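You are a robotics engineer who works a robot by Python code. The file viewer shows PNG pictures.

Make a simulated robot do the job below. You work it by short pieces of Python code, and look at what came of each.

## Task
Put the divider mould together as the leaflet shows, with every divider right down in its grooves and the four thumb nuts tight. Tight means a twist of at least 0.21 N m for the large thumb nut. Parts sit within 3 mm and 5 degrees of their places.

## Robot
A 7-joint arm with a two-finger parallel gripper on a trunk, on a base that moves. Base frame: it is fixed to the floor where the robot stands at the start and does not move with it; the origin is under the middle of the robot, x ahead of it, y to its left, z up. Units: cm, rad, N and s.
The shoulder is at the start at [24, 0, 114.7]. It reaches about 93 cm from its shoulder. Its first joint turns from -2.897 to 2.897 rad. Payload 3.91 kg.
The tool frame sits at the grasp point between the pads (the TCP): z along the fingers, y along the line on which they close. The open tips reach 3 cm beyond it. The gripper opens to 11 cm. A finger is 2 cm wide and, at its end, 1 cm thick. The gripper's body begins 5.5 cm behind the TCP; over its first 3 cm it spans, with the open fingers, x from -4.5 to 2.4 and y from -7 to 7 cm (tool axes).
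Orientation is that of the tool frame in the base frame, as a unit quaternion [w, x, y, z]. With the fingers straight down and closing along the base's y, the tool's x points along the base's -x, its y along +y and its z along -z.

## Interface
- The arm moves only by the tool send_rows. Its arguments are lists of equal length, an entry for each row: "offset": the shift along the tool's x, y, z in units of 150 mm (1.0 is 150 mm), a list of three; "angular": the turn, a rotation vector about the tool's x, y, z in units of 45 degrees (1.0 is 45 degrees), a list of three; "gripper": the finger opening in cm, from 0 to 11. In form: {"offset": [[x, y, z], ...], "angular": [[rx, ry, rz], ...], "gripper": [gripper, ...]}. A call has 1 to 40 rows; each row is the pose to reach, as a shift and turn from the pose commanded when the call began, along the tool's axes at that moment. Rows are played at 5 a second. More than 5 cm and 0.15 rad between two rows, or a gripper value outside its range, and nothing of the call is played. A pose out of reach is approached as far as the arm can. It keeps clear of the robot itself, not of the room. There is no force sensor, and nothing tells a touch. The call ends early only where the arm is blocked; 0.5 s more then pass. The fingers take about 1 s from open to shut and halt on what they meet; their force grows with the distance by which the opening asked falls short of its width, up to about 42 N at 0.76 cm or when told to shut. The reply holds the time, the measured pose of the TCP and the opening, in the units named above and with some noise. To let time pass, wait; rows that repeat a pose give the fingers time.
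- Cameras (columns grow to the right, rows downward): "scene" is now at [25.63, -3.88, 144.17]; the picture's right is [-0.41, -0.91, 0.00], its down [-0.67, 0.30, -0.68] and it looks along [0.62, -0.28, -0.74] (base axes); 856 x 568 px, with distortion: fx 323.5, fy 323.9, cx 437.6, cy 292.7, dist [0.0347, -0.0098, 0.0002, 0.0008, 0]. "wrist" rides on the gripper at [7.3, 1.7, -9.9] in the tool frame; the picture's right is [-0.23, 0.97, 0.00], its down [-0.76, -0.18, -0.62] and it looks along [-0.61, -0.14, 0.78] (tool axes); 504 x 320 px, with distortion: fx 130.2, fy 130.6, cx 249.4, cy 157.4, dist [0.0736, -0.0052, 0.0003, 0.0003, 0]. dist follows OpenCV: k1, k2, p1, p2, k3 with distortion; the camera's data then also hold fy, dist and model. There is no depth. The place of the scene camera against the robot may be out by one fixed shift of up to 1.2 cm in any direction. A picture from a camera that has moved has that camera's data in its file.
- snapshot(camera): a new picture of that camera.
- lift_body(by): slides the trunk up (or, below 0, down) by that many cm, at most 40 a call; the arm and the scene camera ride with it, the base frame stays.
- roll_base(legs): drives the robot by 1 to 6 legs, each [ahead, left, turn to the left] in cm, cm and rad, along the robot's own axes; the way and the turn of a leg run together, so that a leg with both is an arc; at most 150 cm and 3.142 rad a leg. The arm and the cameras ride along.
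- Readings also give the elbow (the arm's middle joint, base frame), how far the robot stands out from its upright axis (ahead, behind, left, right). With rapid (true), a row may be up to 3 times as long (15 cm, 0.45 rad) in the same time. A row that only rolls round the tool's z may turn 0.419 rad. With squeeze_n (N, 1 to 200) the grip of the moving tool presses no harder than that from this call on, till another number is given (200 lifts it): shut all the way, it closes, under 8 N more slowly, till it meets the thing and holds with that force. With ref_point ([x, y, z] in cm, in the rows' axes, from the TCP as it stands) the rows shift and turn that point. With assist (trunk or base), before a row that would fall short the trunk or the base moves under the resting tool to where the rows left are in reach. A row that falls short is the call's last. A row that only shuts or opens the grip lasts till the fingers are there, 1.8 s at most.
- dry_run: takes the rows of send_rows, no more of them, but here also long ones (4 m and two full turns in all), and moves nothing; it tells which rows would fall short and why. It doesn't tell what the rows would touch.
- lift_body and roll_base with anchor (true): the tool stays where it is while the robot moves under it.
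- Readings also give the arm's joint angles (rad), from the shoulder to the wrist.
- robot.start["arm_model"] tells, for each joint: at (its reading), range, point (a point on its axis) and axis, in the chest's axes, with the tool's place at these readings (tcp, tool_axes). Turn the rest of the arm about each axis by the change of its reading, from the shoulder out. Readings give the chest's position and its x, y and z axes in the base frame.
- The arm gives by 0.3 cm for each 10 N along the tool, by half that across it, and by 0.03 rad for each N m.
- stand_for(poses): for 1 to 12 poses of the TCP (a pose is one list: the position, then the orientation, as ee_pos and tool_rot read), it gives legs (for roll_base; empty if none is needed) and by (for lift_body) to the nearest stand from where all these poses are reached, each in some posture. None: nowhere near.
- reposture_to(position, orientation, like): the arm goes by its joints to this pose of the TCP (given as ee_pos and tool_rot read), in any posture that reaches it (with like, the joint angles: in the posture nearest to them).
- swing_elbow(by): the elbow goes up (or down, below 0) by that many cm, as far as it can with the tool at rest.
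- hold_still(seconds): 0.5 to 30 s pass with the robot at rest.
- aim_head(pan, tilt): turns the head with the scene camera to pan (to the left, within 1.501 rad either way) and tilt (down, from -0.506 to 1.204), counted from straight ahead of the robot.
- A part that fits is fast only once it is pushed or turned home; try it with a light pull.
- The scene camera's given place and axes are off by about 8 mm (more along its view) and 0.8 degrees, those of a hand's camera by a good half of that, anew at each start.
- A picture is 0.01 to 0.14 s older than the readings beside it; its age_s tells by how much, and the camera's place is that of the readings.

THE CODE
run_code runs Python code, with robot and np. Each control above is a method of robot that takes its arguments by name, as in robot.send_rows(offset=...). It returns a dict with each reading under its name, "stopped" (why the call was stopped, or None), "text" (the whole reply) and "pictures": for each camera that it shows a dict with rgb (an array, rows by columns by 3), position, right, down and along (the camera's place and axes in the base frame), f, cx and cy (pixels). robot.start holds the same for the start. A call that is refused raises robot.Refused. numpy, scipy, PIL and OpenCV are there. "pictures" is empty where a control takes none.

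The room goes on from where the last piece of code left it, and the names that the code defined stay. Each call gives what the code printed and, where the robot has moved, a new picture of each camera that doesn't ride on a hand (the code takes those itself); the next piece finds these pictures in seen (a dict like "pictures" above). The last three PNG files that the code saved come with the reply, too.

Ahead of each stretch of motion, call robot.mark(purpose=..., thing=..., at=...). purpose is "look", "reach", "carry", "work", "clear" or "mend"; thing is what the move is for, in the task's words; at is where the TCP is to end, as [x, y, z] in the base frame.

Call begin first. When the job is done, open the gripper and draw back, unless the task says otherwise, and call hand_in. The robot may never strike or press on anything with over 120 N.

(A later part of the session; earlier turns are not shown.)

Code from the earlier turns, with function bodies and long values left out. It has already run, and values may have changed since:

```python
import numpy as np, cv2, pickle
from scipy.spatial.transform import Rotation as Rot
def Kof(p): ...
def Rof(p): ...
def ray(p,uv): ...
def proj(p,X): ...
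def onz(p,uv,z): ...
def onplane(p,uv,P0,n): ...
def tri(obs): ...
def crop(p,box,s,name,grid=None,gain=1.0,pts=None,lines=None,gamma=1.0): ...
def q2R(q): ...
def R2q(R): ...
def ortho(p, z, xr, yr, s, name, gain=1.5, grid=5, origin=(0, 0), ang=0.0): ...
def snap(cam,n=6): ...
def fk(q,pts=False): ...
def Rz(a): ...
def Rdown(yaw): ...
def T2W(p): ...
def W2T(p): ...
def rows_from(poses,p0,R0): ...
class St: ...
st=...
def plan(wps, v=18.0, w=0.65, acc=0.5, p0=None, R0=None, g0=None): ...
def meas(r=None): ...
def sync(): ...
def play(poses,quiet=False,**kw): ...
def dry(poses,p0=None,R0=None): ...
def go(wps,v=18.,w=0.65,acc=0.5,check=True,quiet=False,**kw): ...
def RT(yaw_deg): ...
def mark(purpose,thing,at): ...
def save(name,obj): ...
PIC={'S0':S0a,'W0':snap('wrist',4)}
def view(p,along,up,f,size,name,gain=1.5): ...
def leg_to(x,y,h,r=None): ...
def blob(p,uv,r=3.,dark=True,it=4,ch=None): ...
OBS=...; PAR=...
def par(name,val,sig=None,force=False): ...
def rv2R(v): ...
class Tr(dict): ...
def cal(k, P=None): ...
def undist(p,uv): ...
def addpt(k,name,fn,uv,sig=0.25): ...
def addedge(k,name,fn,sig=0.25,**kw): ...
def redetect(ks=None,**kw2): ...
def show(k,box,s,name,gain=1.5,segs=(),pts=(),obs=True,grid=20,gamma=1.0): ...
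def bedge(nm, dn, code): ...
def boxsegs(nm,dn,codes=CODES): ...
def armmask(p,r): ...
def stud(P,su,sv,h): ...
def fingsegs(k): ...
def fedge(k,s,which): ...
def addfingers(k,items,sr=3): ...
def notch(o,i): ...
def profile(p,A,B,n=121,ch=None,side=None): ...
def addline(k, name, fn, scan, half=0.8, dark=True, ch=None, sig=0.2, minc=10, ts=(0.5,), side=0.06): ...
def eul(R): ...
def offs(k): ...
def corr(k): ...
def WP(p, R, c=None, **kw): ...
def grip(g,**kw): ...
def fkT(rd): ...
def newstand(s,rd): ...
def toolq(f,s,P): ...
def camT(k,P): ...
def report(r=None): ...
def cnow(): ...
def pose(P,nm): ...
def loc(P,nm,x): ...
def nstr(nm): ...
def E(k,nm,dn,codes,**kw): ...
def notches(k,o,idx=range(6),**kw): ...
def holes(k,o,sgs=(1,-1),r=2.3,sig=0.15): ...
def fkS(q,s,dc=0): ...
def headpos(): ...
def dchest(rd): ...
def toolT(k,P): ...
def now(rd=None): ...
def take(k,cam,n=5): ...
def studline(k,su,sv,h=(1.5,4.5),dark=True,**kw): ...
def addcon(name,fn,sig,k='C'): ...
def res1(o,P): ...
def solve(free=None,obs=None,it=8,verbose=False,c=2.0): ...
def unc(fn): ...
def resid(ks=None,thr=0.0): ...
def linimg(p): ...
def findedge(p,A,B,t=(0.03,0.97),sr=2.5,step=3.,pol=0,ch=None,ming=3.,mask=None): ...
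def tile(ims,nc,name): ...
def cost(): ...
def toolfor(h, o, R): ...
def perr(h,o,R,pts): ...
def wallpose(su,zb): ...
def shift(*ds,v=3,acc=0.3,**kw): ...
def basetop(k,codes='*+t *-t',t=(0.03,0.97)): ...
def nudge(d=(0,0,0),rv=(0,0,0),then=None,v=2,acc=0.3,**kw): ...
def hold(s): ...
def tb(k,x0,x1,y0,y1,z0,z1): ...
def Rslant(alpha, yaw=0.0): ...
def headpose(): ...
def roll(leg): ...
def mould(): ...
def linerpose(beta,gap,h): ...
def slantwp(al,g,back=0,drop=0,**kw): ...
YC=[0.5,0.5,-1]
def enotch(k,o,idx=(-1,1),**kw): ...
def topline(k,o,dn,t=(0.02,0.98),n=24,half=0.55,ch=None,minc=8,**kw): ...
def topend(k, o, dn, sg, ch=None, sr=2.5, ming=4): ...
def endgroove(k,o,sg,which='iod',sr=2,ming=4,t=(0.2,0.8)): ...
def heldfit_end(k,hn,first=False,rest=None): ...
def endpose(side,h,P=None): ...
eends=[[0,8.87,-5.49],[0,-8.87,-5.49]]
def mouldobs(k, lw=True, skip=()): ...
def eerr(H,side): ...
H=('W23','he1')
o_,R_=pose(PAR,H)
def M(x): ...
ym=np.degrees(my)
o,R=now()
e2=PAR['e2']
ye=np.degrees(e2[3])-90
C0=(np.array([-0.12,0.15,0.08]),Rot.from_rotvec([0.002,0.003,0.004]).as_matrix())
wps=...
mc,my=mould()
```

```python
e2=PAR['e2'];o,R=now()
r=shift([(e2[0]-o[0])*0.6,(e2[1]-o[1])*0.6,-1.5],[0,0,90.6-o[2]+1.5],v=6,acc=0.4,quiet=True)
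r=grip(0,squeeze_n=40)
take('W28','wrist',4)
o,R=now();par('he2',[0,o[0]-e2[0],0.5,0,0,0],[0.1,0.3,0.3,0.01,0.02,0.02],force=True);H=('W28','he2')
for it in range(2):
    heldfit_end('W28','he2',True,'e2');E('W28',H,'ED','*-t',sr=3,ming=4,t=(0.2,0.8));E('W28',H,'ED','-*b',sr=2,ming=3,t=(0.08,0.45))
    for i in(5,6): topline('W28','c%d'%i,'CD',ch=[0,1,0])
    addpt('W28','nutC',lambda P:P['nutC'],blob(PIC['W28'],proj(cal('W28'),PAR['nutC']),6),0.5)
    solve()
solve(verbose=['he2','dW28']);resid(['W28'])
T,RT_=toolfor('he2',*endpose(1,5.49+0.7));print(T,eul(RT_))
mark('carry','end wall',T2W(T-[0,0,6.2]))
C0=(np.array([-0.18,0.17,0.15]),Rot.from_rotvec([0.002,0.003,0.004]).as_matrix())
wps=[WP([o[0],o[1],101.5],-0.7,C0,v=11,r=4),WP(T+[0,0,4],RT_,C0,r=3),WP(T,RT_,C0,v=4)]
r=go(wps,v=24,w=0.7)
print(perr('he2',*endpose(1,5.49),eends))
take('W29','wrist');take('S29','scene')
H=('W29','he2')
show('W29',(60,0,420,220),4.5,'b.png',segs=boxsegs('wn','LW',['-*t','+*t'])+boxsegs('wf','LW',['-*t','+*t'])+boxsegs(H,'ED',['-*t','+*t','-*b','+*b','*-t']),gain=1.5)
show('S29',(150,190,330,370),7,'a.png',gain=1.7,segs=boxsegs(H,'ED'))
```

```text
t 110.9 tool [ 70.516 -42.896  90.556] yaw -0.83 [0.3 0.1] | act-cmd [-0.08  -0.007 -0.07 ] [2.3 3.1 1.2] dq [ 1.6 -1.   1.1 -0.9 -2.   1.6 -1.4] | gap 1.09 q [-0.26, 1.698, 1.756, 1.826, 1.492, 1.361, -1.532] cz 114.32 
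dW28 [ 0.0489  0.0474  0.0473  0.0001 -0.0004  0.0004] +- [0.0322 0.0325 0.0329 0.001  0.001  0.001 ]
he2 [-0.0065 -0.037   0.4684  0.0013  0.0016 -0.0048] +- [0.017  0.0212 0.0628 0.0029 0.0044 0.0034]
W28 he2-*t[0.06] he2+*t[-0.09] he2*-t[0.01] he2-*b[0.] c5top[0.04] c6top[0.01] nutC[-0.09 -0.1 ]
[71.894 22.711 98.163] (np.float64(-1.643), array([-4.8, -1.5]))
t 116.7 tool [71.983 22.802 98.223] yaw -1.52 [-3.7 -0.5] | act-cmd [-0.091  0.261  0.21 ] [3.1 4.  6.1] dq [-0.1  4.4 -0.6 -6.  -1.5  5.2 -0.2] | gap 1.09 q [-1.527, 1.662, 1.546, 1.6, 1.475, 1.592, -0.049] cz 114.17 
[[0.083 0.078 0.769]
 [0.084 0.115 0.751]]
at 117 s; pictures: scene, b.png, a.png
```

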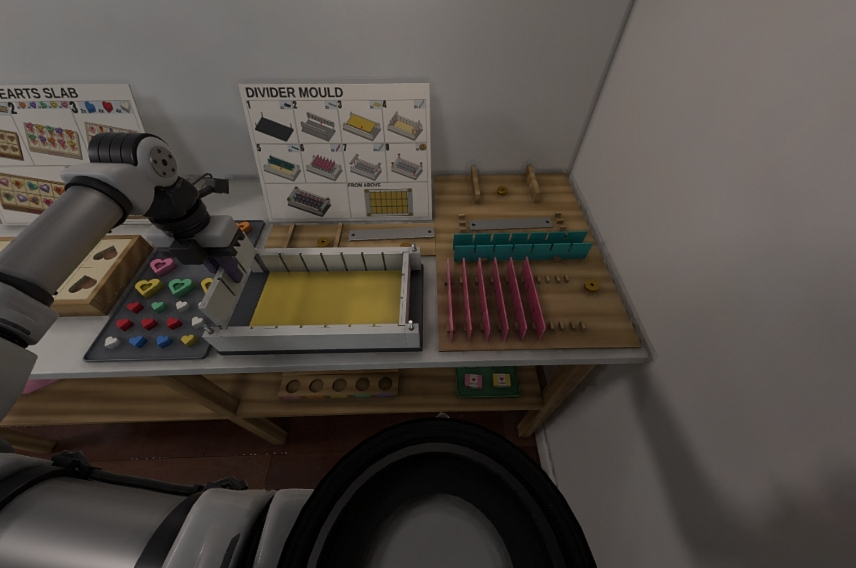

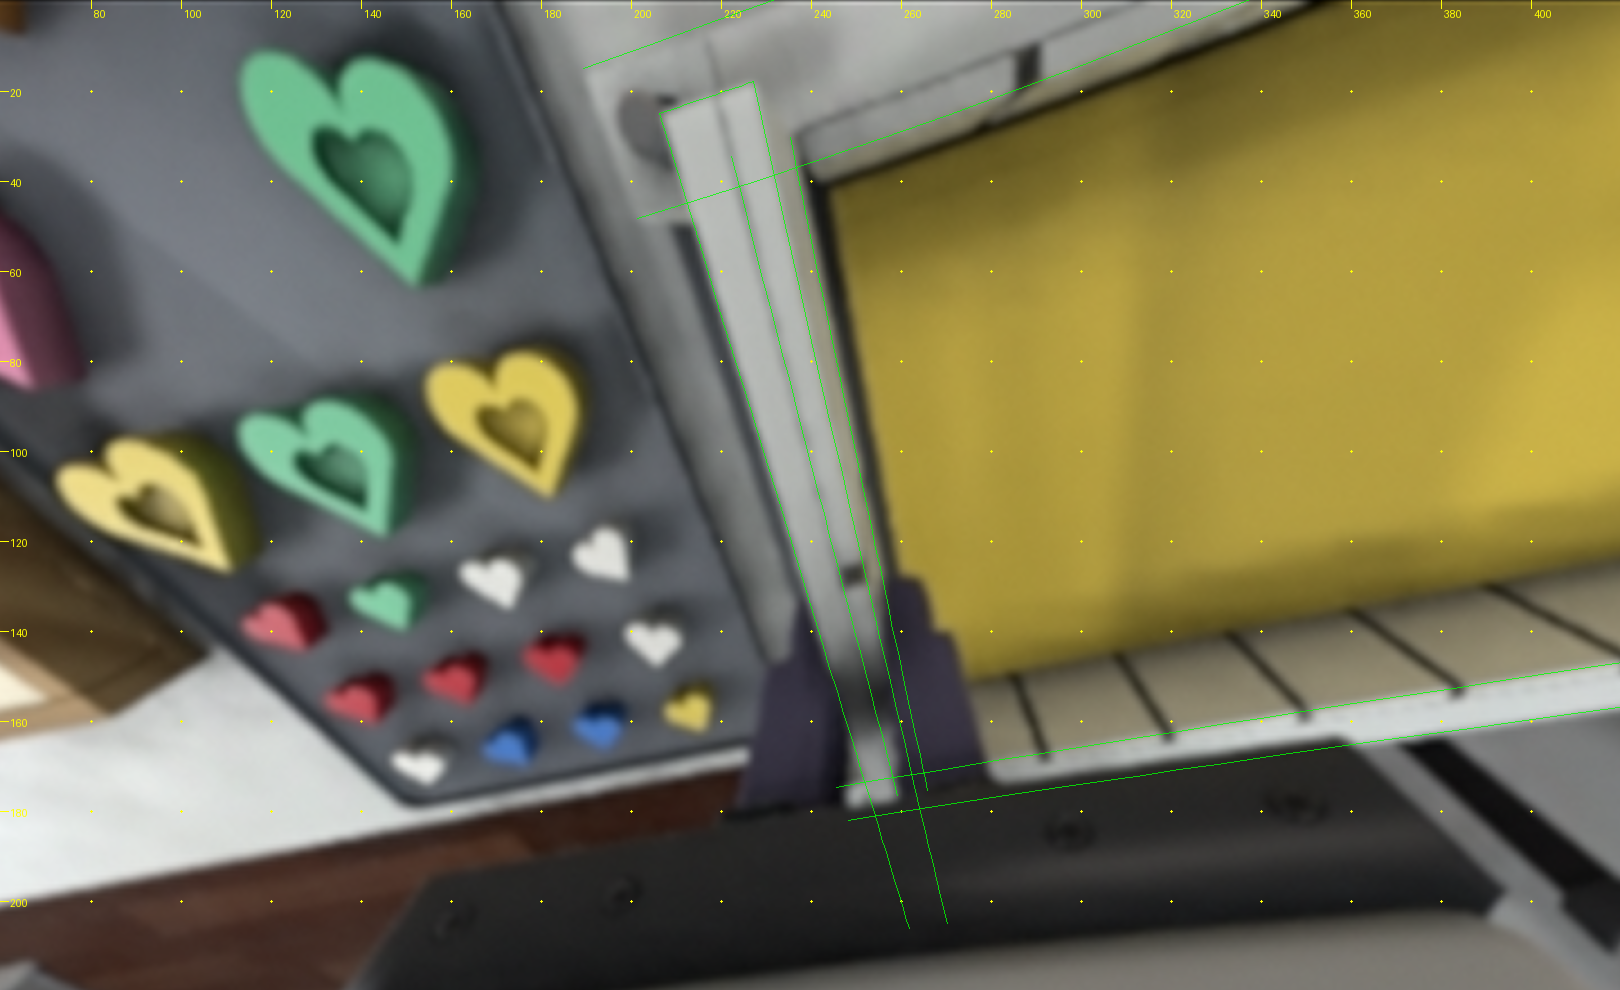

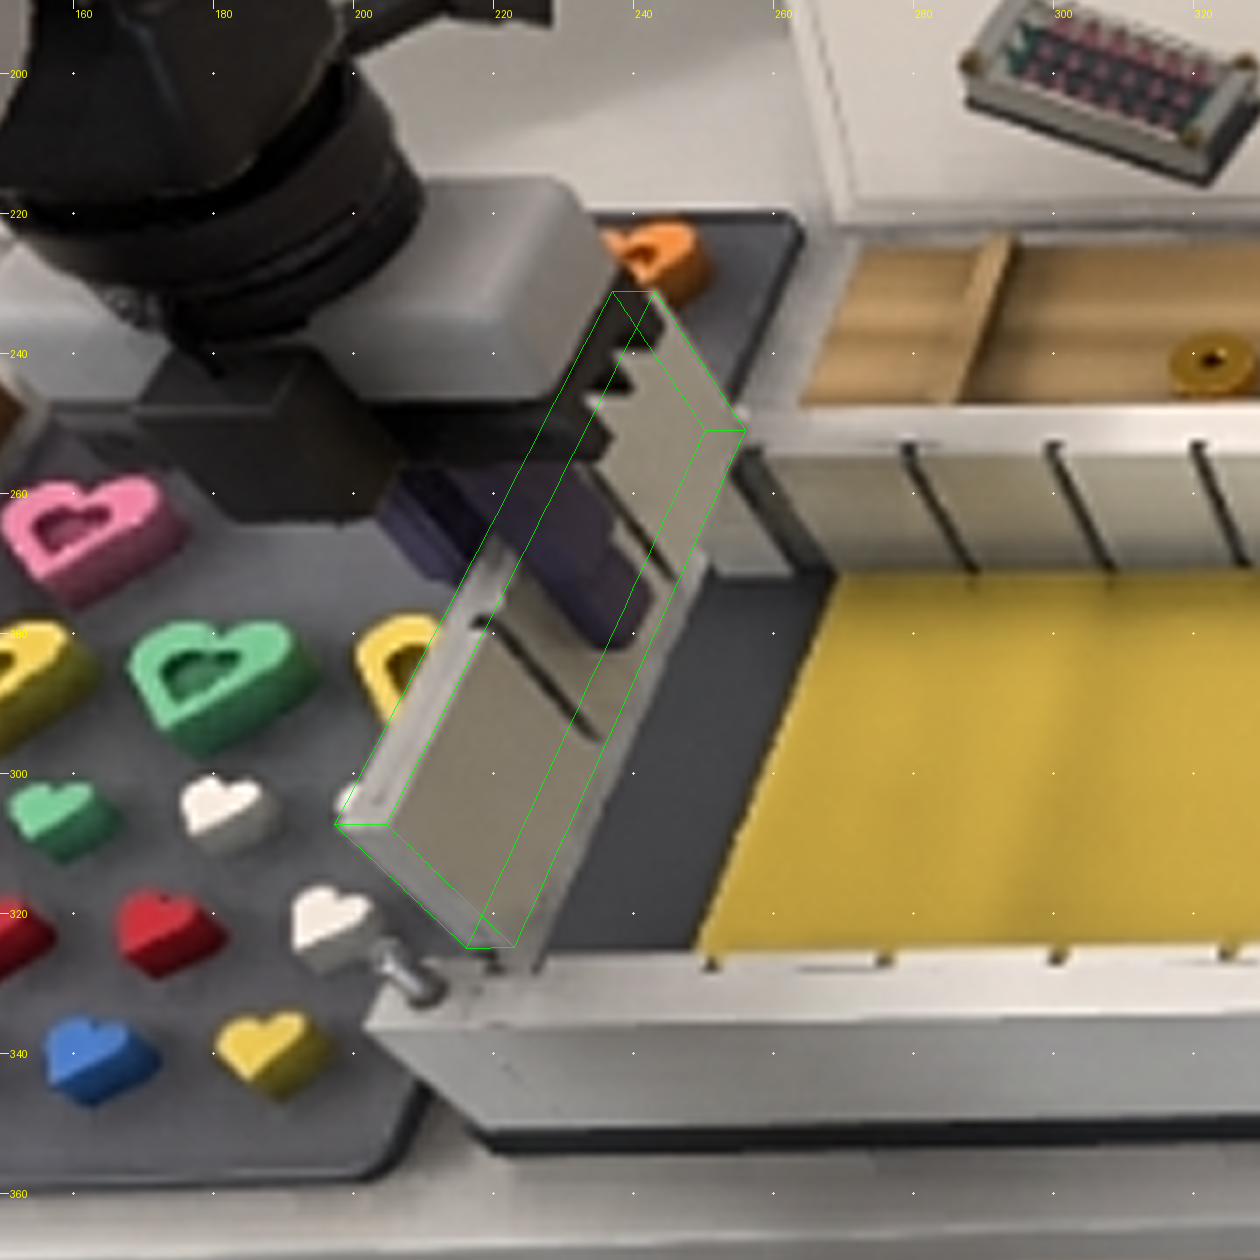

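```python
par('seam',0.5)
def seam(k,w,t=(0.02,0.98),n=60):
    fn=lambda P:loc(P,w,[[-1+P['seam'][0],-14.5,0],[-1+P['seam'][0],14.5,0]])
    ts=[x for x in np.linspace(t[0],t[1],n) if abs(((x*29-14.5)/4.287+0.5+0.5)%1-0.5)>0.13]
    return addline(k,w+'seam',fn,pose(PAR,w)[1][:,0],half=0.33,ts=ts,minc=4,side=0.1)
def farwall(k,w):
    # the wall seen at a distance, along the -x side of the tool
    r=notches(k,w,ch=[0,0,1],minc=25);E(k,w,'LW','-*t',sr=1.5,ming=4,ch=[0,0,1]);E(k,w,'LW','+*t',sr=2,ming=4);return r
def nearwall(k,w):
    r=notches(k,w,minc=25);seam(k,w);return r
H=('W29','he2')
for it in range(2):
    print(farwall('W29','wn'),nearwall('W29','wf'));nearwall('W22','wn');nearwall('W23','wn');seam('W24','wn');seam('W25','wn');E('W23','wn','LW','-*t',sr=2,ming=4,t=(0.6,0.88))
    mouldobs('S29');E('S29','wn','LW','+*t +*b',sr=2,ming=4);E('S29','base','BD','-*b',sr=2,ming=6);E('S29','er','ED','-*t +*t',sr=1.5,ming=4,t=(0.1,0.9));enotch('S29','er')
    E('W29','lin3','LD','*+t',sr=2,ming=5,ch=YC)
    E('W29',H,'ED','+*t',sr=2,ming=4,t=(0.15,0.45));E('W29',H,'ED','-*b',sr=2,ming=4,t=(0.08,0.45))
    solve()
solve(verbose=['he2','dW29','wn','wf','seam','er']);resid(['W29','S29','W23']);mc,my=mould()
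eerr(H,1)
```

```text
[None, None, None, 0.42, 0.4, 0.43] [None, None, None, None, None, 0.45]
[None, None, None, 0.42, 0.4, 0.43] [None, None, None, None, None, 0.45]
dW29 [-0.0005  0.0223 -0.0179  0.0005 -0.0003 -0.001 ] +- [0.0299 0.0277 0.032  0.0009 0.001  0.0008]
er [71.2688 -8.5195 92.4413 -1.5942] +- [0.0479 0.0422 0.0633 0.0034]
he2 [-0.0021 -0.0385  0.4685  0.0004  0.0018 -0.0002] +- [0.0156 0.0192 0.0618 0.0027 0.0043 0.0028]
seam [0.4861] +- [0.0085]
wf [81.1769  6.8757 92.458  -0.0213] +- [0.0353 0.0462 0.0542 0.0013]
wn [62.0378  7.3765 92.4606  3.1212] +- [0.0306 0.0376 0.0538 0.0011]
W29 wnn3[-0.11] wnn4[-0.06] wnn5[-0.06] wn-*t[-0.1] wn+*t[-0.02] wfn5[-0.19] wfseam[-0.01] lin3*+t[0.08] he2+*t[-0.02] he2-*b[-0.29]
W23 wn-*t[-0.]
S29 wnn0[-0.08] wnn1[-0.05] wnn2[-0.23] wnn3[-0.07] wnn4[-0.07] wnn5[-0.2] wn-*t[0.12] wfn0[-0.31] wfn1[-0.2] wfn2[-0.23] wfn3[-0.18] wfn4[-0.24] wfn5[-0.] wf-*t[0.03] wn+*t[-0.09] wn+*b[-0.01] base-*b[0.01] er-*t[0.21] er+*t[0.09] ern-1[0.08] ern1[0.02]
[[0.086 0.112 0.761]
 [0.086 0.104 0.745]] +- [0.028 0.041 0.08 ]
at 117 s; pictures: none, as the robot has not moved
```

```python
lib16=r'''
def herr(h,tgt,pts,k=None,wd=0.7):
    e=perr(h,*tgt,pts)
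    if k:
        d=PAR['d'+k];X=loc(PAR,(None,h),pts)-now()[0];e=e+wd*(d[:3]+np.cross(d[3:],X))
    return e
def center(h,tgt,pts,k,tol,zmin=0.18,gain=0.75,n=3):
    # pure shifts on the way down until the lower edge is over its place; tol=(u,v)
    for i in range(n+1):
        e=herr(h,tgt,pts,k);m=e.mean(0);z=e[:,2].min();print('   err',e.round(3).tolist())
        if (np.abs(m[:2])<tol).all(): return True
        if i==n: return False
        d=-m*gain;d[:2]*=np.abs(m[:2])>0.4*np.array(tol);d[2]=-max(0.0,(z-zmin)*0.7)
        shift(d,v=1.0,quiet=True)
def enter(h,tgt,pts,k,depth=0.5,v=1.5):
    z0=cnow()[0][2];e=herr(h,tgt,pts,k);shift([0,0,-(e[:,2].max()+depth)],v=v)
    e=herr(h,tgt,pts,k);f=cnow()[0][2]-z0;print('   in',e.round(3).tolist(),'give',round(f,3));return f,e
'''
open('lib.py','a').write(lib16); exec(lib16)
tg=endpose(1,5.49)
ok=center('he2',tg,eends,'W29',(0.13,0.05));print(ok)
if ok:
    f,e=enter('he2',tg,eends,'W29')
    if f<0.17 and e[:,2].max()<-0.3:
        r=shift([0,0,-(5.49+e[:,2].mean()+0.35)],v=4.5,acc=0.5);print(herr('he2',endpose(1,0),eends,'W29'))
take('W30','wrist',3);H=('W30','he2')
show('W30',(130,0,420,200),5,'b.png',segs=boxsegs('wf','LW',['-*t','+*t'])+boxsegs(H,'ED',['-*t','+*t','-*b','*-t']),gain=1.5)
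```

```text
err [[0.086, 0.102, 0.754], [0.086, 0.099, 0.737]]
   err [[-0.046, -0.099, 0.409], [-0.047, -0.129, 0.393]]
   err [[-0.058, 0.005, 0.188], [-0.058, -0.019, 0.162]]
True
t 119.2 tool [71.867 22.73  97.013] yaw -1.54 [-1.9 -0.4] | act-cmd [-0.143  0.179  0.228] [4.9 4.1 5.8] dq [-1.6  5.2 -0.7 -0.9 -0.7  5.  -3.4] | gap 1.09 q [-1.531, 1.648, 1.562, 1.611, 1.491, 1.576, -0.054] cz 114.17 
   in [[-0.035, 0.033, -0.451], [-0.035, 0.024, -0.473]] give 0.051
t 121.2 tool [71.807 22.837 91.976] yaw -1.39 [-2.9  0.6] | act-cmd [-0.203  0.286  0.569] [3.9 5.  8.5] dq [-3.   9.5 -5.2 -1.8 -6.2 10.2 -3.4] | gap 1.09 q [-1.529, 1.571, 1.618, 1.607, 1.569, 1.524, -0.054] cz 114.29 
[[-0.1    0.112  0.01 ]
 [-0.099  0.15  -0.028]]
at 121 s; pictures: scene, b.png
```

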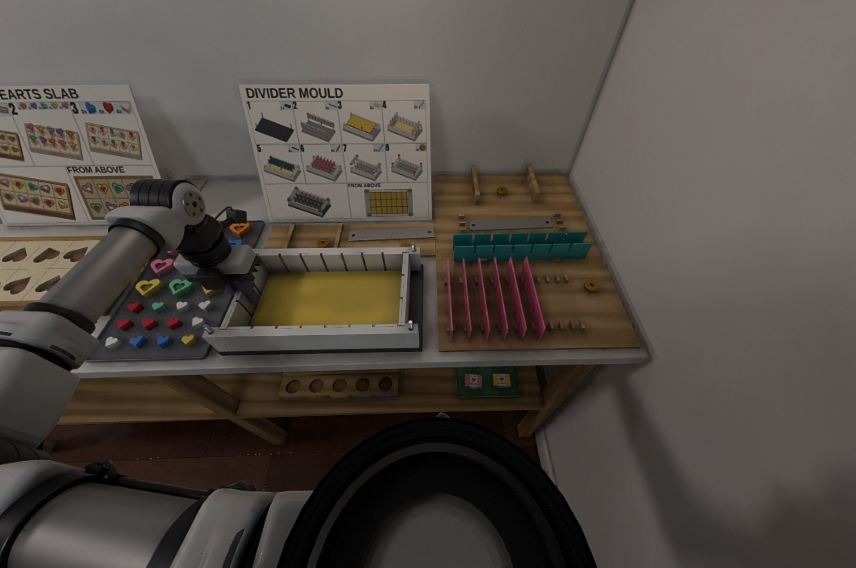

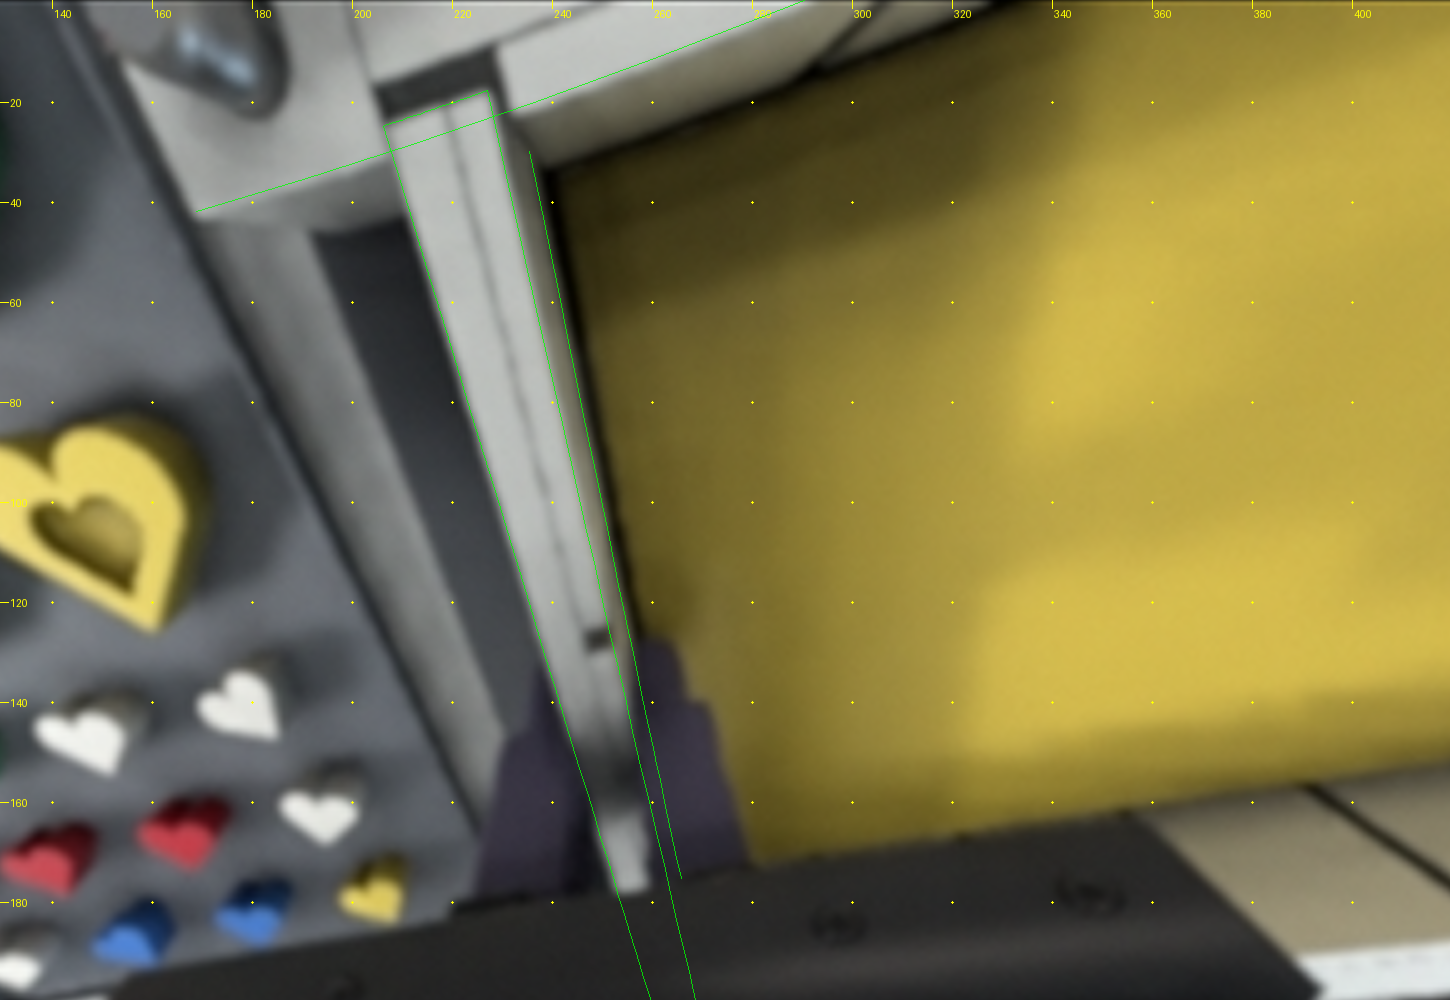

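```python
o_,R_=pose(PAR,H);par('el',[o_[0],o_[1],o_[2],np.arctan2(R_[1,0],R_[0,0])],[0.2,0.2,1,0.01],force=True);addcon('elz',lambda P:P['el'][2]-P['base'][2]-P['ED'][2],0.01)
nearwall('W30','wf');E('W30','wf','LW','-*t',sr=2,ming=4,t=(0.6,0.88));E('W30','wf','LW','-*t',sr=2,ming=4,t=(0.75,0.88))
print(notches('W30','wn',minc=20))
def tie(name,st_,H,sig):
    addcon(name,lambda P:(loc(P,st_,[[0,8,0],[0,-8,0]])-loc(P,H,[[0,8,0],[0,-8,0]]))[:,:2].ravel(),np.array(sig*2))
tie('eltie','el',('W30','he2'),[0.03,0.06]);tie('ertie','er',('W23','he1'),[0.03,0.06])
par('d1',[87.1,-34.8,90.62,-0.014,0,0],[1,1,1,0.02,1e-6,1e-6],force=True);par('d2',[83.4,-34.8,90.62,-0.014,0,0],[1,1,1,0.02,1e-6,1e-6],force=True)
par('DL',[0.3,30.75,5.03],[0.02,1,0.5],force=True)
addcon('dz',lambda P:np.array([P['d1'][2],P['d2'][2]])-P['DL'][2]-(P['w2'][2]-P['LW'][2]),0.03)
GC=[-0.5,0.5,1.0]
def slots(k,o,idx=range(6),z=0.0,ch=GC,minc=15,**kw):
    out=[]
    for i in idx:
        fn=lambda P,i=i:loc(P,o,[[-0.05,(i-2.5)*P['pitch'][0],z],[0.05,(i-2.5)*P['pitch'][0],z]])
        out.append(addline(k,nstr(o)+'s%d'%i,fn,pose(PAR,o)[1][:,1],ch=ch,minc=minc,side=0.04,**kw))
    return out
for it in range(3):
    for k in('W2','W3','W4','W8','W9'):
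        for o in('d1','d2'):
            w=topline(k,o,'DL',ch=[0,0.5,0.5],n=70,t=(0.01,0.99));s=slots(k,o)
            if it==2: print(k,o,w,s)
    for k in('S10','S29'):
        for o in('d1','d2'): E(k,o,'DL','-+* --*',sr=2,ming=4,t=(0.5,0.95),ch=[-1,0.5,0.5])
    solve()
solve(verbose=['d1','d2','DL','el','er','pitch']);resid(thr=0.5)
mc,my=mould()
for w in('el','er','wf','wn'): print(w,(PAR[w][:3]-mc)@Rz(my))
```

```text
[None, None, None, 0.39, None, None]
W2 d1 0.54 [None, 0.46, 0.51, 0.59, None, None]
W2 d2 0.52 [None, 0.46, 0.55, 0.64, 0.71, None]
W3 d1 0.39 [None, 0.42, 0.46, None, None, None]
W3 d2 0.4 [None, 0.45, 0.5, 0.53, 0.61, None]
W4 d1 0.35 [None, 0.41, 0.46, None, None, None]
W4 d2 0.33 [None, 0.46, 0.46, None, None, None]
W8 d1 0.44 [None, None, 0.48, 0.4, 0.41, 0.43]
W8 d2 0.46 [None, None, 0.52, 0.48, 0.42, 0.46]
W9 d1 0.37 [None, None, None, 0.42, 0.41, None]
W9 d2 0.42 [None, None, 0.52, 0.42, 0.43, None]
DL [ 0.2927 30.974   4.9609] +- [0.0195 0.0362 0.0338]
d1 [ 87.0237 -34.7531  90.566   -0.0111   0.       0.    ] +- [0.0366 0.0447 0.0575 0.0017 0.     0.    ]
d2 [ 83.2125 -34.7042  90.5642  -0.0111   0.       0.    ] +- [0.037  0.0423 0.057  0.0018 0.     0.    ]
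el [71.8571 22.8273 92.461   1.5468] +- [0.0469 0.071  0.06   0.0052]
er [71.2172 -8.5306 92.4627 -1.5951] +- [0.0353 0.0401 0.0596 0.003 ]
pitch [4.2847] +- [0.0035]
W1 tipNR[-0.6   0.43] base+*t[0.58]
W16 nutD[ 0.54 -0.63]
el [-0.065 15.712  5.482]
er [ -0.05  -15.653   5.483]
wf [ 9.57  -0.052  5.482]
wn [-9.57   0.052  5.484]
at 121 s; pictures: none, as the robot has not moved
```

```python
o,R=now();d=PAR['d2'];yd=np.degrees(d[3])-90
mark('clear','end wall',T2W([o[0],o[1],98]))
r=play([(st.p+T2W([0,0,0.35]),st.R,2.4)],quiet=True)
mark('reach','long divider',T2W([d[0],d[1],90.2]))
C0=(np.array([-0.02,0.12,0.05]),Rot.from_rotvec([0.002,0.003,0.004]).as_matrix())
wps=[WP([o[0],o[1],100],-1.5,C0,v=13,r=3),WP([d[0],d[1],100.5],yd,C0,r=4,g=1.7),WP([d[0],d[1],94.6],yd,C0,v=7)]
r=go(wps,v=24,w=0.7)
take('W31','wrist');take('S31','scene',5)
for it in range(2):
    for o in('d1','d2'): print(topline('W31',o,'DL',ch=[0,0.5,0.5],n=70,t=(0.01,0.99)),slots('W31',o))
    for i in(4,5,6): topline('W31','c%d'%i,'CD',ch=[0,1,0])
    mouldobs('S31');E('S31','wn','LW','+*t +*b',sr=2,ming=4);E('S31','base','BD','-*b',sr=2,ming=6);E('S31','el','ED','-*t +*t',sr=1.5,ming=4,t=(0.1,0.9));enotch('S31','el')
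    solve()
solve(verbose=['d1','d2','dW31','el']);resid(['W31','S31'])
show('W31',(100,0,440,200),4.5,'b.png',gain=1.9)
```

```text
t 127.1 tool [ 83.111 -34.71   94.612] yaw -90.42 [4.5 0. ] | act-cmd [-0.122  0.114  0.062] [6.5 3.  7.7] dq [-0.3  2.6  1.   2.1 -2.8  6.1 -9.3] | gap 1.81 q [-0.386, 1.618, 1.599, 1.541, 1.524, 1.548, 0.424] cz 114.26 
0.37 [None, 0.42, 0.52, None, None, None]
0.57 [None, 0.42, 0.54, None, None, None]
0.37 [None, 0.43, 0.52, None, None, None]
0.58 [None, 0.42, 0.55, None, None, None]
d1 [ 87.0379 -34.7556  90.5793  -0.0115   0.       0.    ] +- [0.0361 0.0446 0.057  0.0016 0.     0.    ]
d2 [ 83.195  -34.7021  90.5441  -0.0118   0.       0.    ] +- [0.0364 0.0422 0.0566 0.0017 0.     0.    ]
dW31 [ 0.0086  0.0255 -0.0335  0.0002  0.0001  0.0002] +- [0.028  0.0251 0.0313 0.001  0.0009 0.0008]
el [71.8624 22.7887 92.4574  1.547 ] +- [0.0439 0.0506 0.0584 0.0037]
W31 d1top[0.32] d1s1[-0.07] d1s2[0.29] d2top[-0.45] d2s1[-0.11] d2s2[0.73] c4top[-0.04] c5top[-0.01] c6top[0.03]
S31 wnn0[-0.06] wnn1[-0.04] wnn2[0.07] wn-*t[0.06] wfn4[-0.08] wfn5[-0.07] wf-*t[0.] wn+*t[-0.08] wn+*b[-0.04] base-*b[-0.03] el-*t[0.03] el+*t[-0.07] eln-1[-0.01] eln1[0.07]
at 127 s; pictures: scene, b.png
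```

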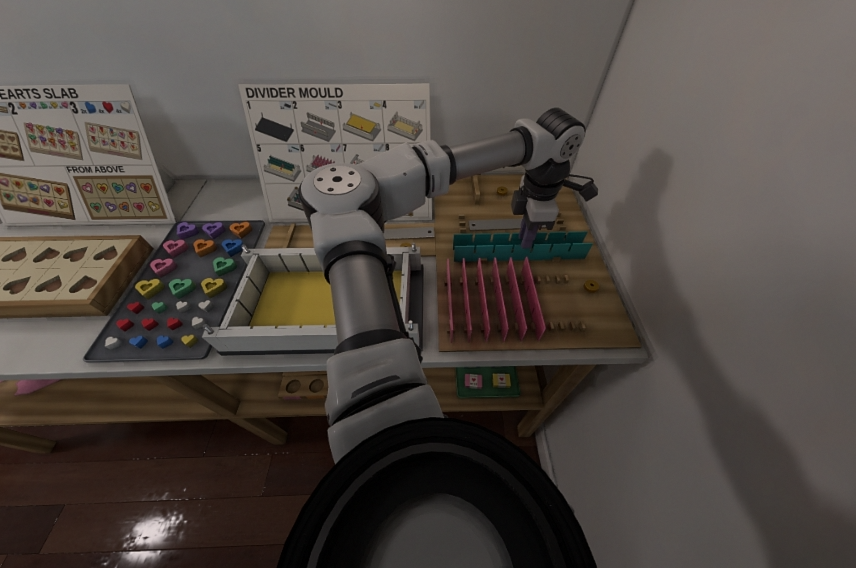

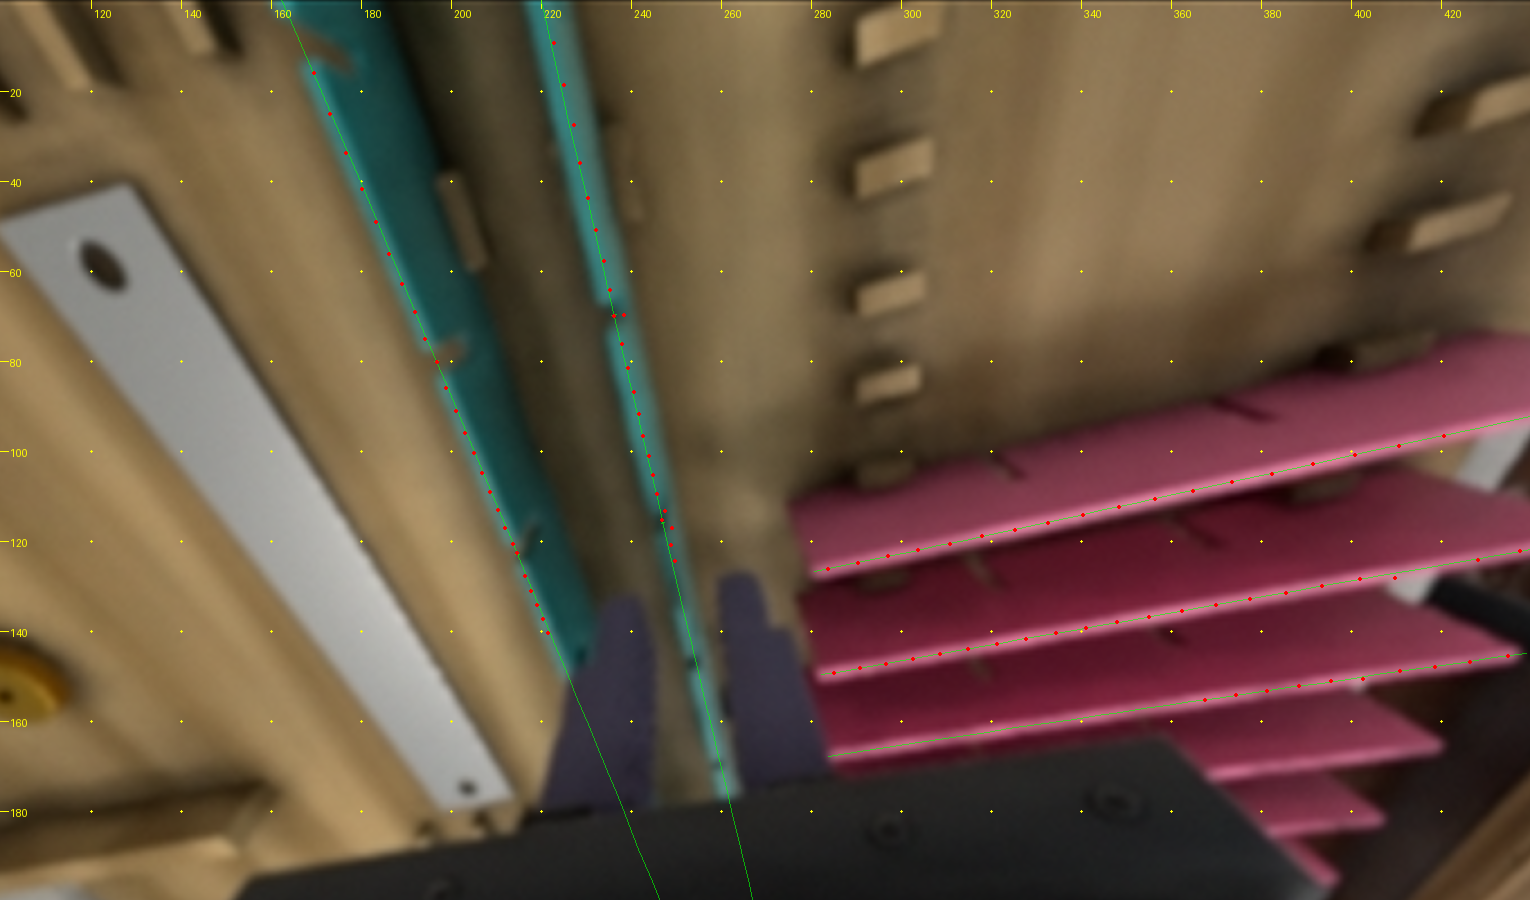

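```python
OBS[:]=[o for o in OBS if not(o['k']=='W31' and o['name'] in('d2top','d2s2'))]
TC=[-1,0.5,0.5]
E('W31','d2','DL','+*t',sr=2,ming=3,ch=TC);solve()
d=PAR['d2'];o,R=now();print(d,o)
r=shift([(d[0]-o[0])*0.5,(d[1]-o[1])*0.6,-1.2],[0,0,90.15-o[2]+1.2],v=6,acc=0.4,quiet=True)
r=grip(0,squeeze_n=40)
o,R=now();o9=o.copy()
par('hd1',[0,d[1]-o[1],d[2]-o[2],0,0,0],[0.03,0.3,0.3,0.005,0.02,0.005],force=True)
take('W32','wrist',3);H=('W32','hd1')
addcon('hd1rest',lambda P:loc(P,('W32','hd1'),[[0,13,0],[0,-13,0]])[:,2]-P['d2'][2],0.05)
addcon('hd1v',lambda P:loc(P,('W32','hd1'),[0,0,0])[1]-P['d2'][1],0.04)
addcon('hd1mid',lambda P:P['hd1'][0]-P['hd1'][5]*1.7,0.02)
for it in range(2):
    E('W32',H,'DL','+*t -*b',sr=2.5,ming=3,ch=TC,t=(0.15,0.42));print(slots('W32',H))
    topline('W32','d1','DL',ch=[0,0.5,0.5],n=70,t=(0.01,0.99));slots('W32','d1')
    for i in(5,6): topline('W32','c%d'%i,'CD',ch=[0,1,0])
    solve()
solve(verbose=['hd1','dW32','DL']);resid(['W32'])
show('W32',(130,0,360,200),7,'b.png',gain=1.9)
```

```text
[ 83.219 -34.707  90.57   -0.011   0.      0.   ] [ 83.105 -34.708  94.615]
t 129.4 tool [ 83.25  -34.682  90.016] yaw -90.47 [-3.   1.6] | act-cmd [-0.039  0.142 -0.069] [-1.   4.6  6.9] dq [-3.2 -1.8 -0.1  0.2 -2.9  0.9 -3.7] | gap 0.23 q [-0.384, 1.559, 1.655, 1.531, 1.576, 1.484, 0.431] cz 114.29 
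[None, 0.38, None, None, None, None]
[None, 0.36, None, None, None, None]
DL [ 0.2791 30.9789  4.9527] +- [0.0155 0.0348 0.0328]
dW32 [ 0.0269  0.0125  0.0034 -0.0002 -0.0004  0.0006] +- [0.0283 0.0237 0.0299 0.001  0.0009 0.0009]
hd1 [-0.0096 -0.1003  0.5211 -0.0032  0.0038 -0.0046] +- [0.0149 0.0178 0.0629 0.0023 0.0029 0.0035]
W32 hd1+*t[-0.07] hd1-*b[0.08] hd1s1[0.09] d1top[-0.03] d1s1[-0.07] d1s2[0.14] c5top[0.01] c6top[0.04]
at 129 s; pictures: scene, b.png
```

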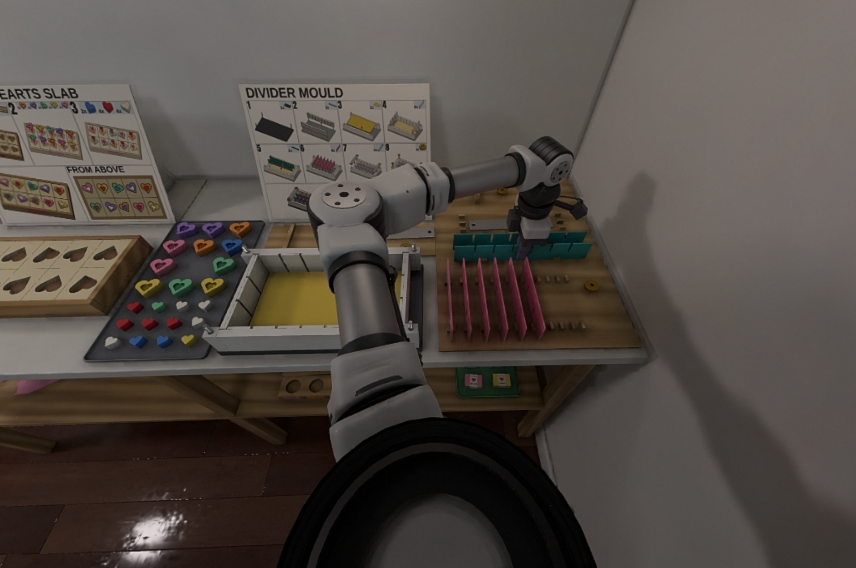

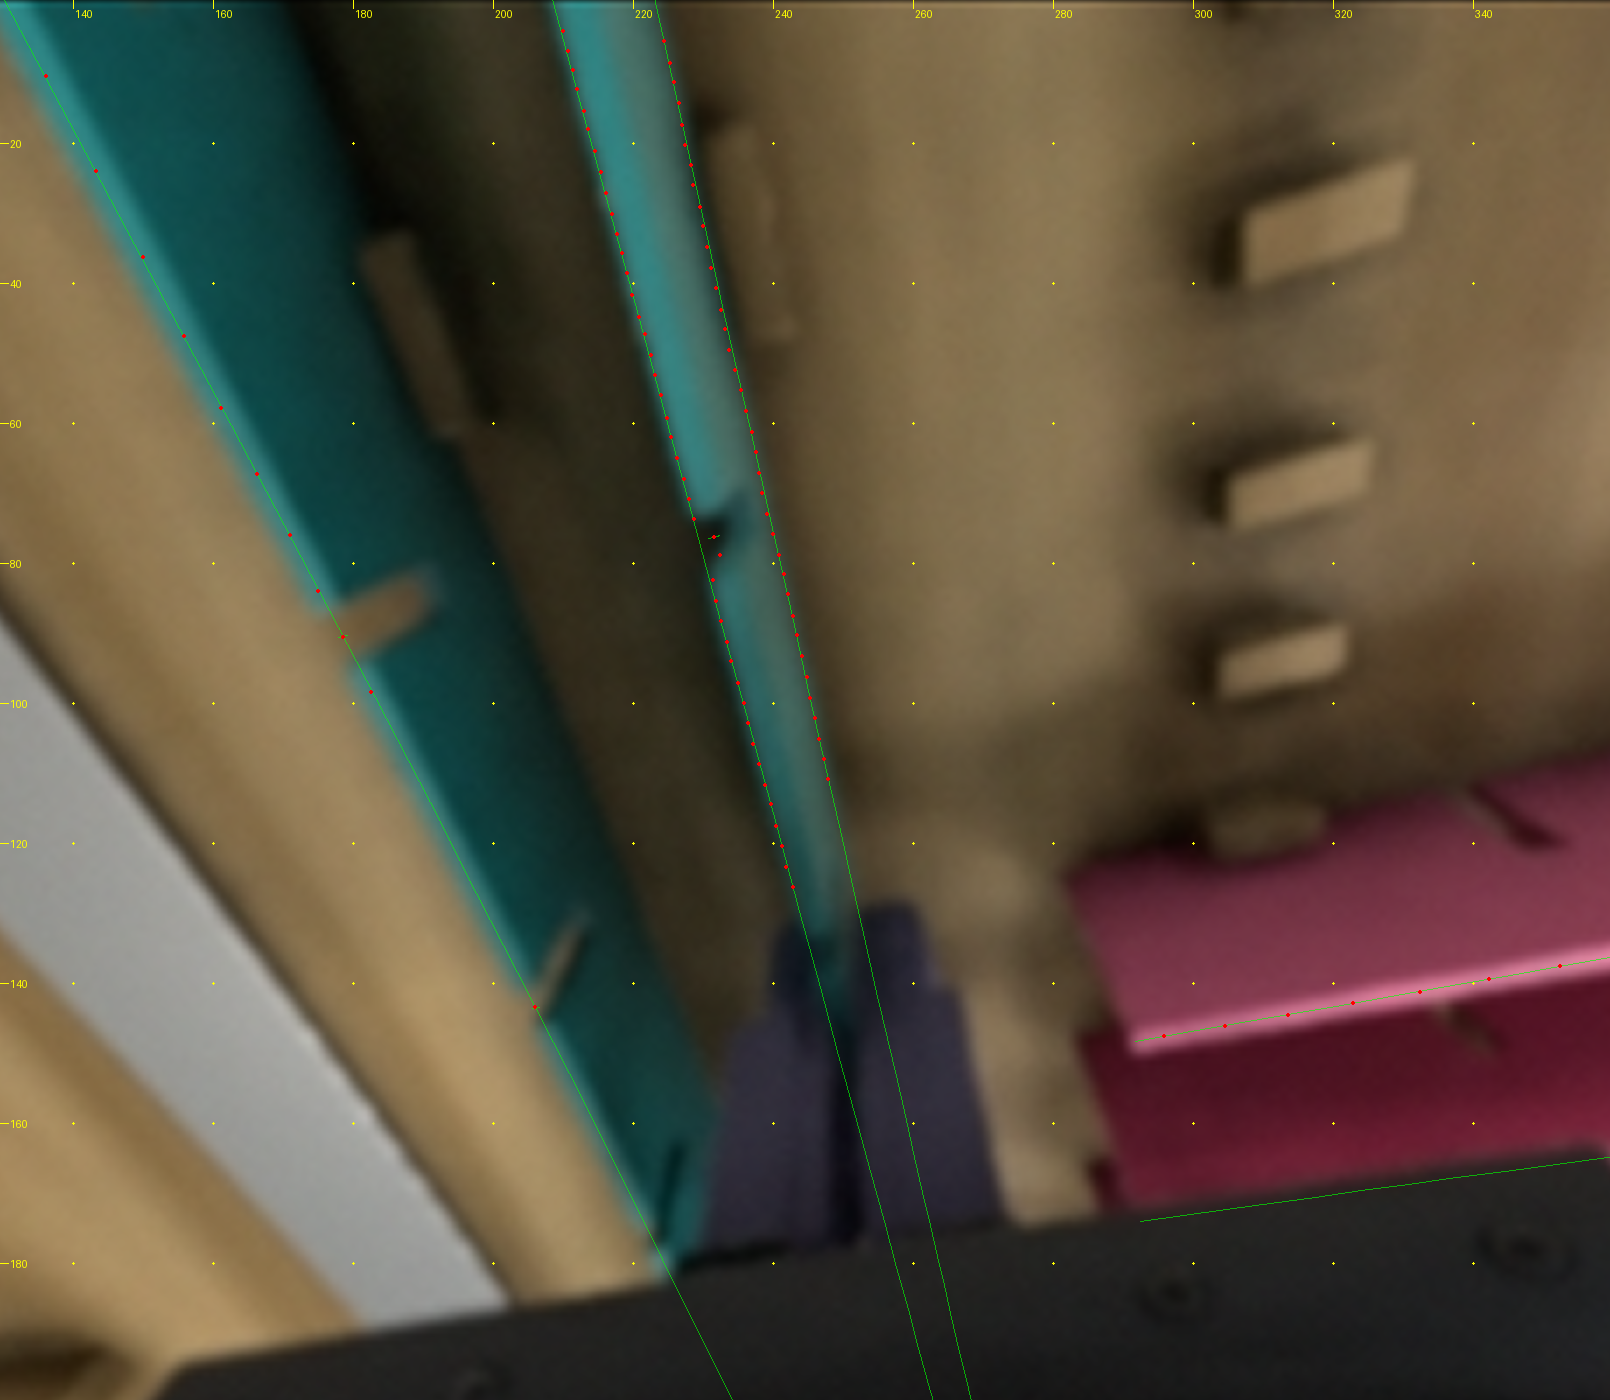

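```python
def longpose(side,h,P=None):
    P=P or PAR;q=P['p2'][0]/2
    A=loc(P,'el',[-0.35,-side*q,0]);B=loc(P,'er',[-0.35,side*q,0]);d=A-B;yaw=np.arctan2(d[1],d[0])-np.pi/2;R=Rz(yaw)
    c=(A+B)/2;f=0.5+side*q/17.6;m=f*loc(P,'wf',[-0.75,0,0])+(1-f)*loc(P,'wn',[-0.75,0,0])
    c=c+R[:,1]*((m-c)@R[:,1]);c[2]=P['base'][2]+P['DL'][2]+h
    return c,R
dends=[[0,15.3,-4.96],[0,-15.3,-4.96]]
o,R=now();T,RT_=toolfor('hd1',*longpose(1,5.48+0.8));print(T,eul(RT_))
mark('carry','long divider',T2W(T-[0,0,6]))
C0=(np.array([-0.18,0.17,0.15]),Rot.from_rotvec([0.002,0.003,0.005]).as_matrix())
wps=[WP([o[0],o[1],101.5],-90.5,C0,v=11,r=4),WP(T+[0,0,4],RT_,C0,r=3),WP(T,RT_,C0,v=4)]
r=go(wps,v=22,w=0.7)
print(perr('hd1',*longpose(1,5.48),dends))
take('W33','wrist');take('S33','scene',6)
H=('W33','hd1')
show('W33',(0,0,504,230),3.5,'b.png',segs=boxsegs('wn','LW',['-*t','+*t'])+boxsegs('wf','LW',['-*t','+*t'])+boxsegs(H,'DL',['+*t','-*b']),gain=1.5)
show('S33',(190,200,440,360),7,'a.png',gain=1.7,segs=boxsegs(H,'DL',['+*t','-*b','-+*','--*']))
```

```text
[74.382  7.148 97.696] (np.float64(-90.994), array([-3.7,  4.6]))
t 134.3 tool [74.467  7.139 97.564] yaw -91.05 [-5.7  8. ] | act-cmd [-0.095  0.161  0.018] [0.  6.4 4.1] dq [-0.9  1.3  0.7 -3.8 -3.8  4.8  0.3] | gap 0.23 q [-1.372, 1.606, 1.494, 1.857, 1.506, 1.639, 1.1] cz 113.96 
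[[ 0.085 -0.018  0.637]
 [ 0.056 -0.018  0.699]]
at 134 s; pictures: scene, b.png, a.png
```

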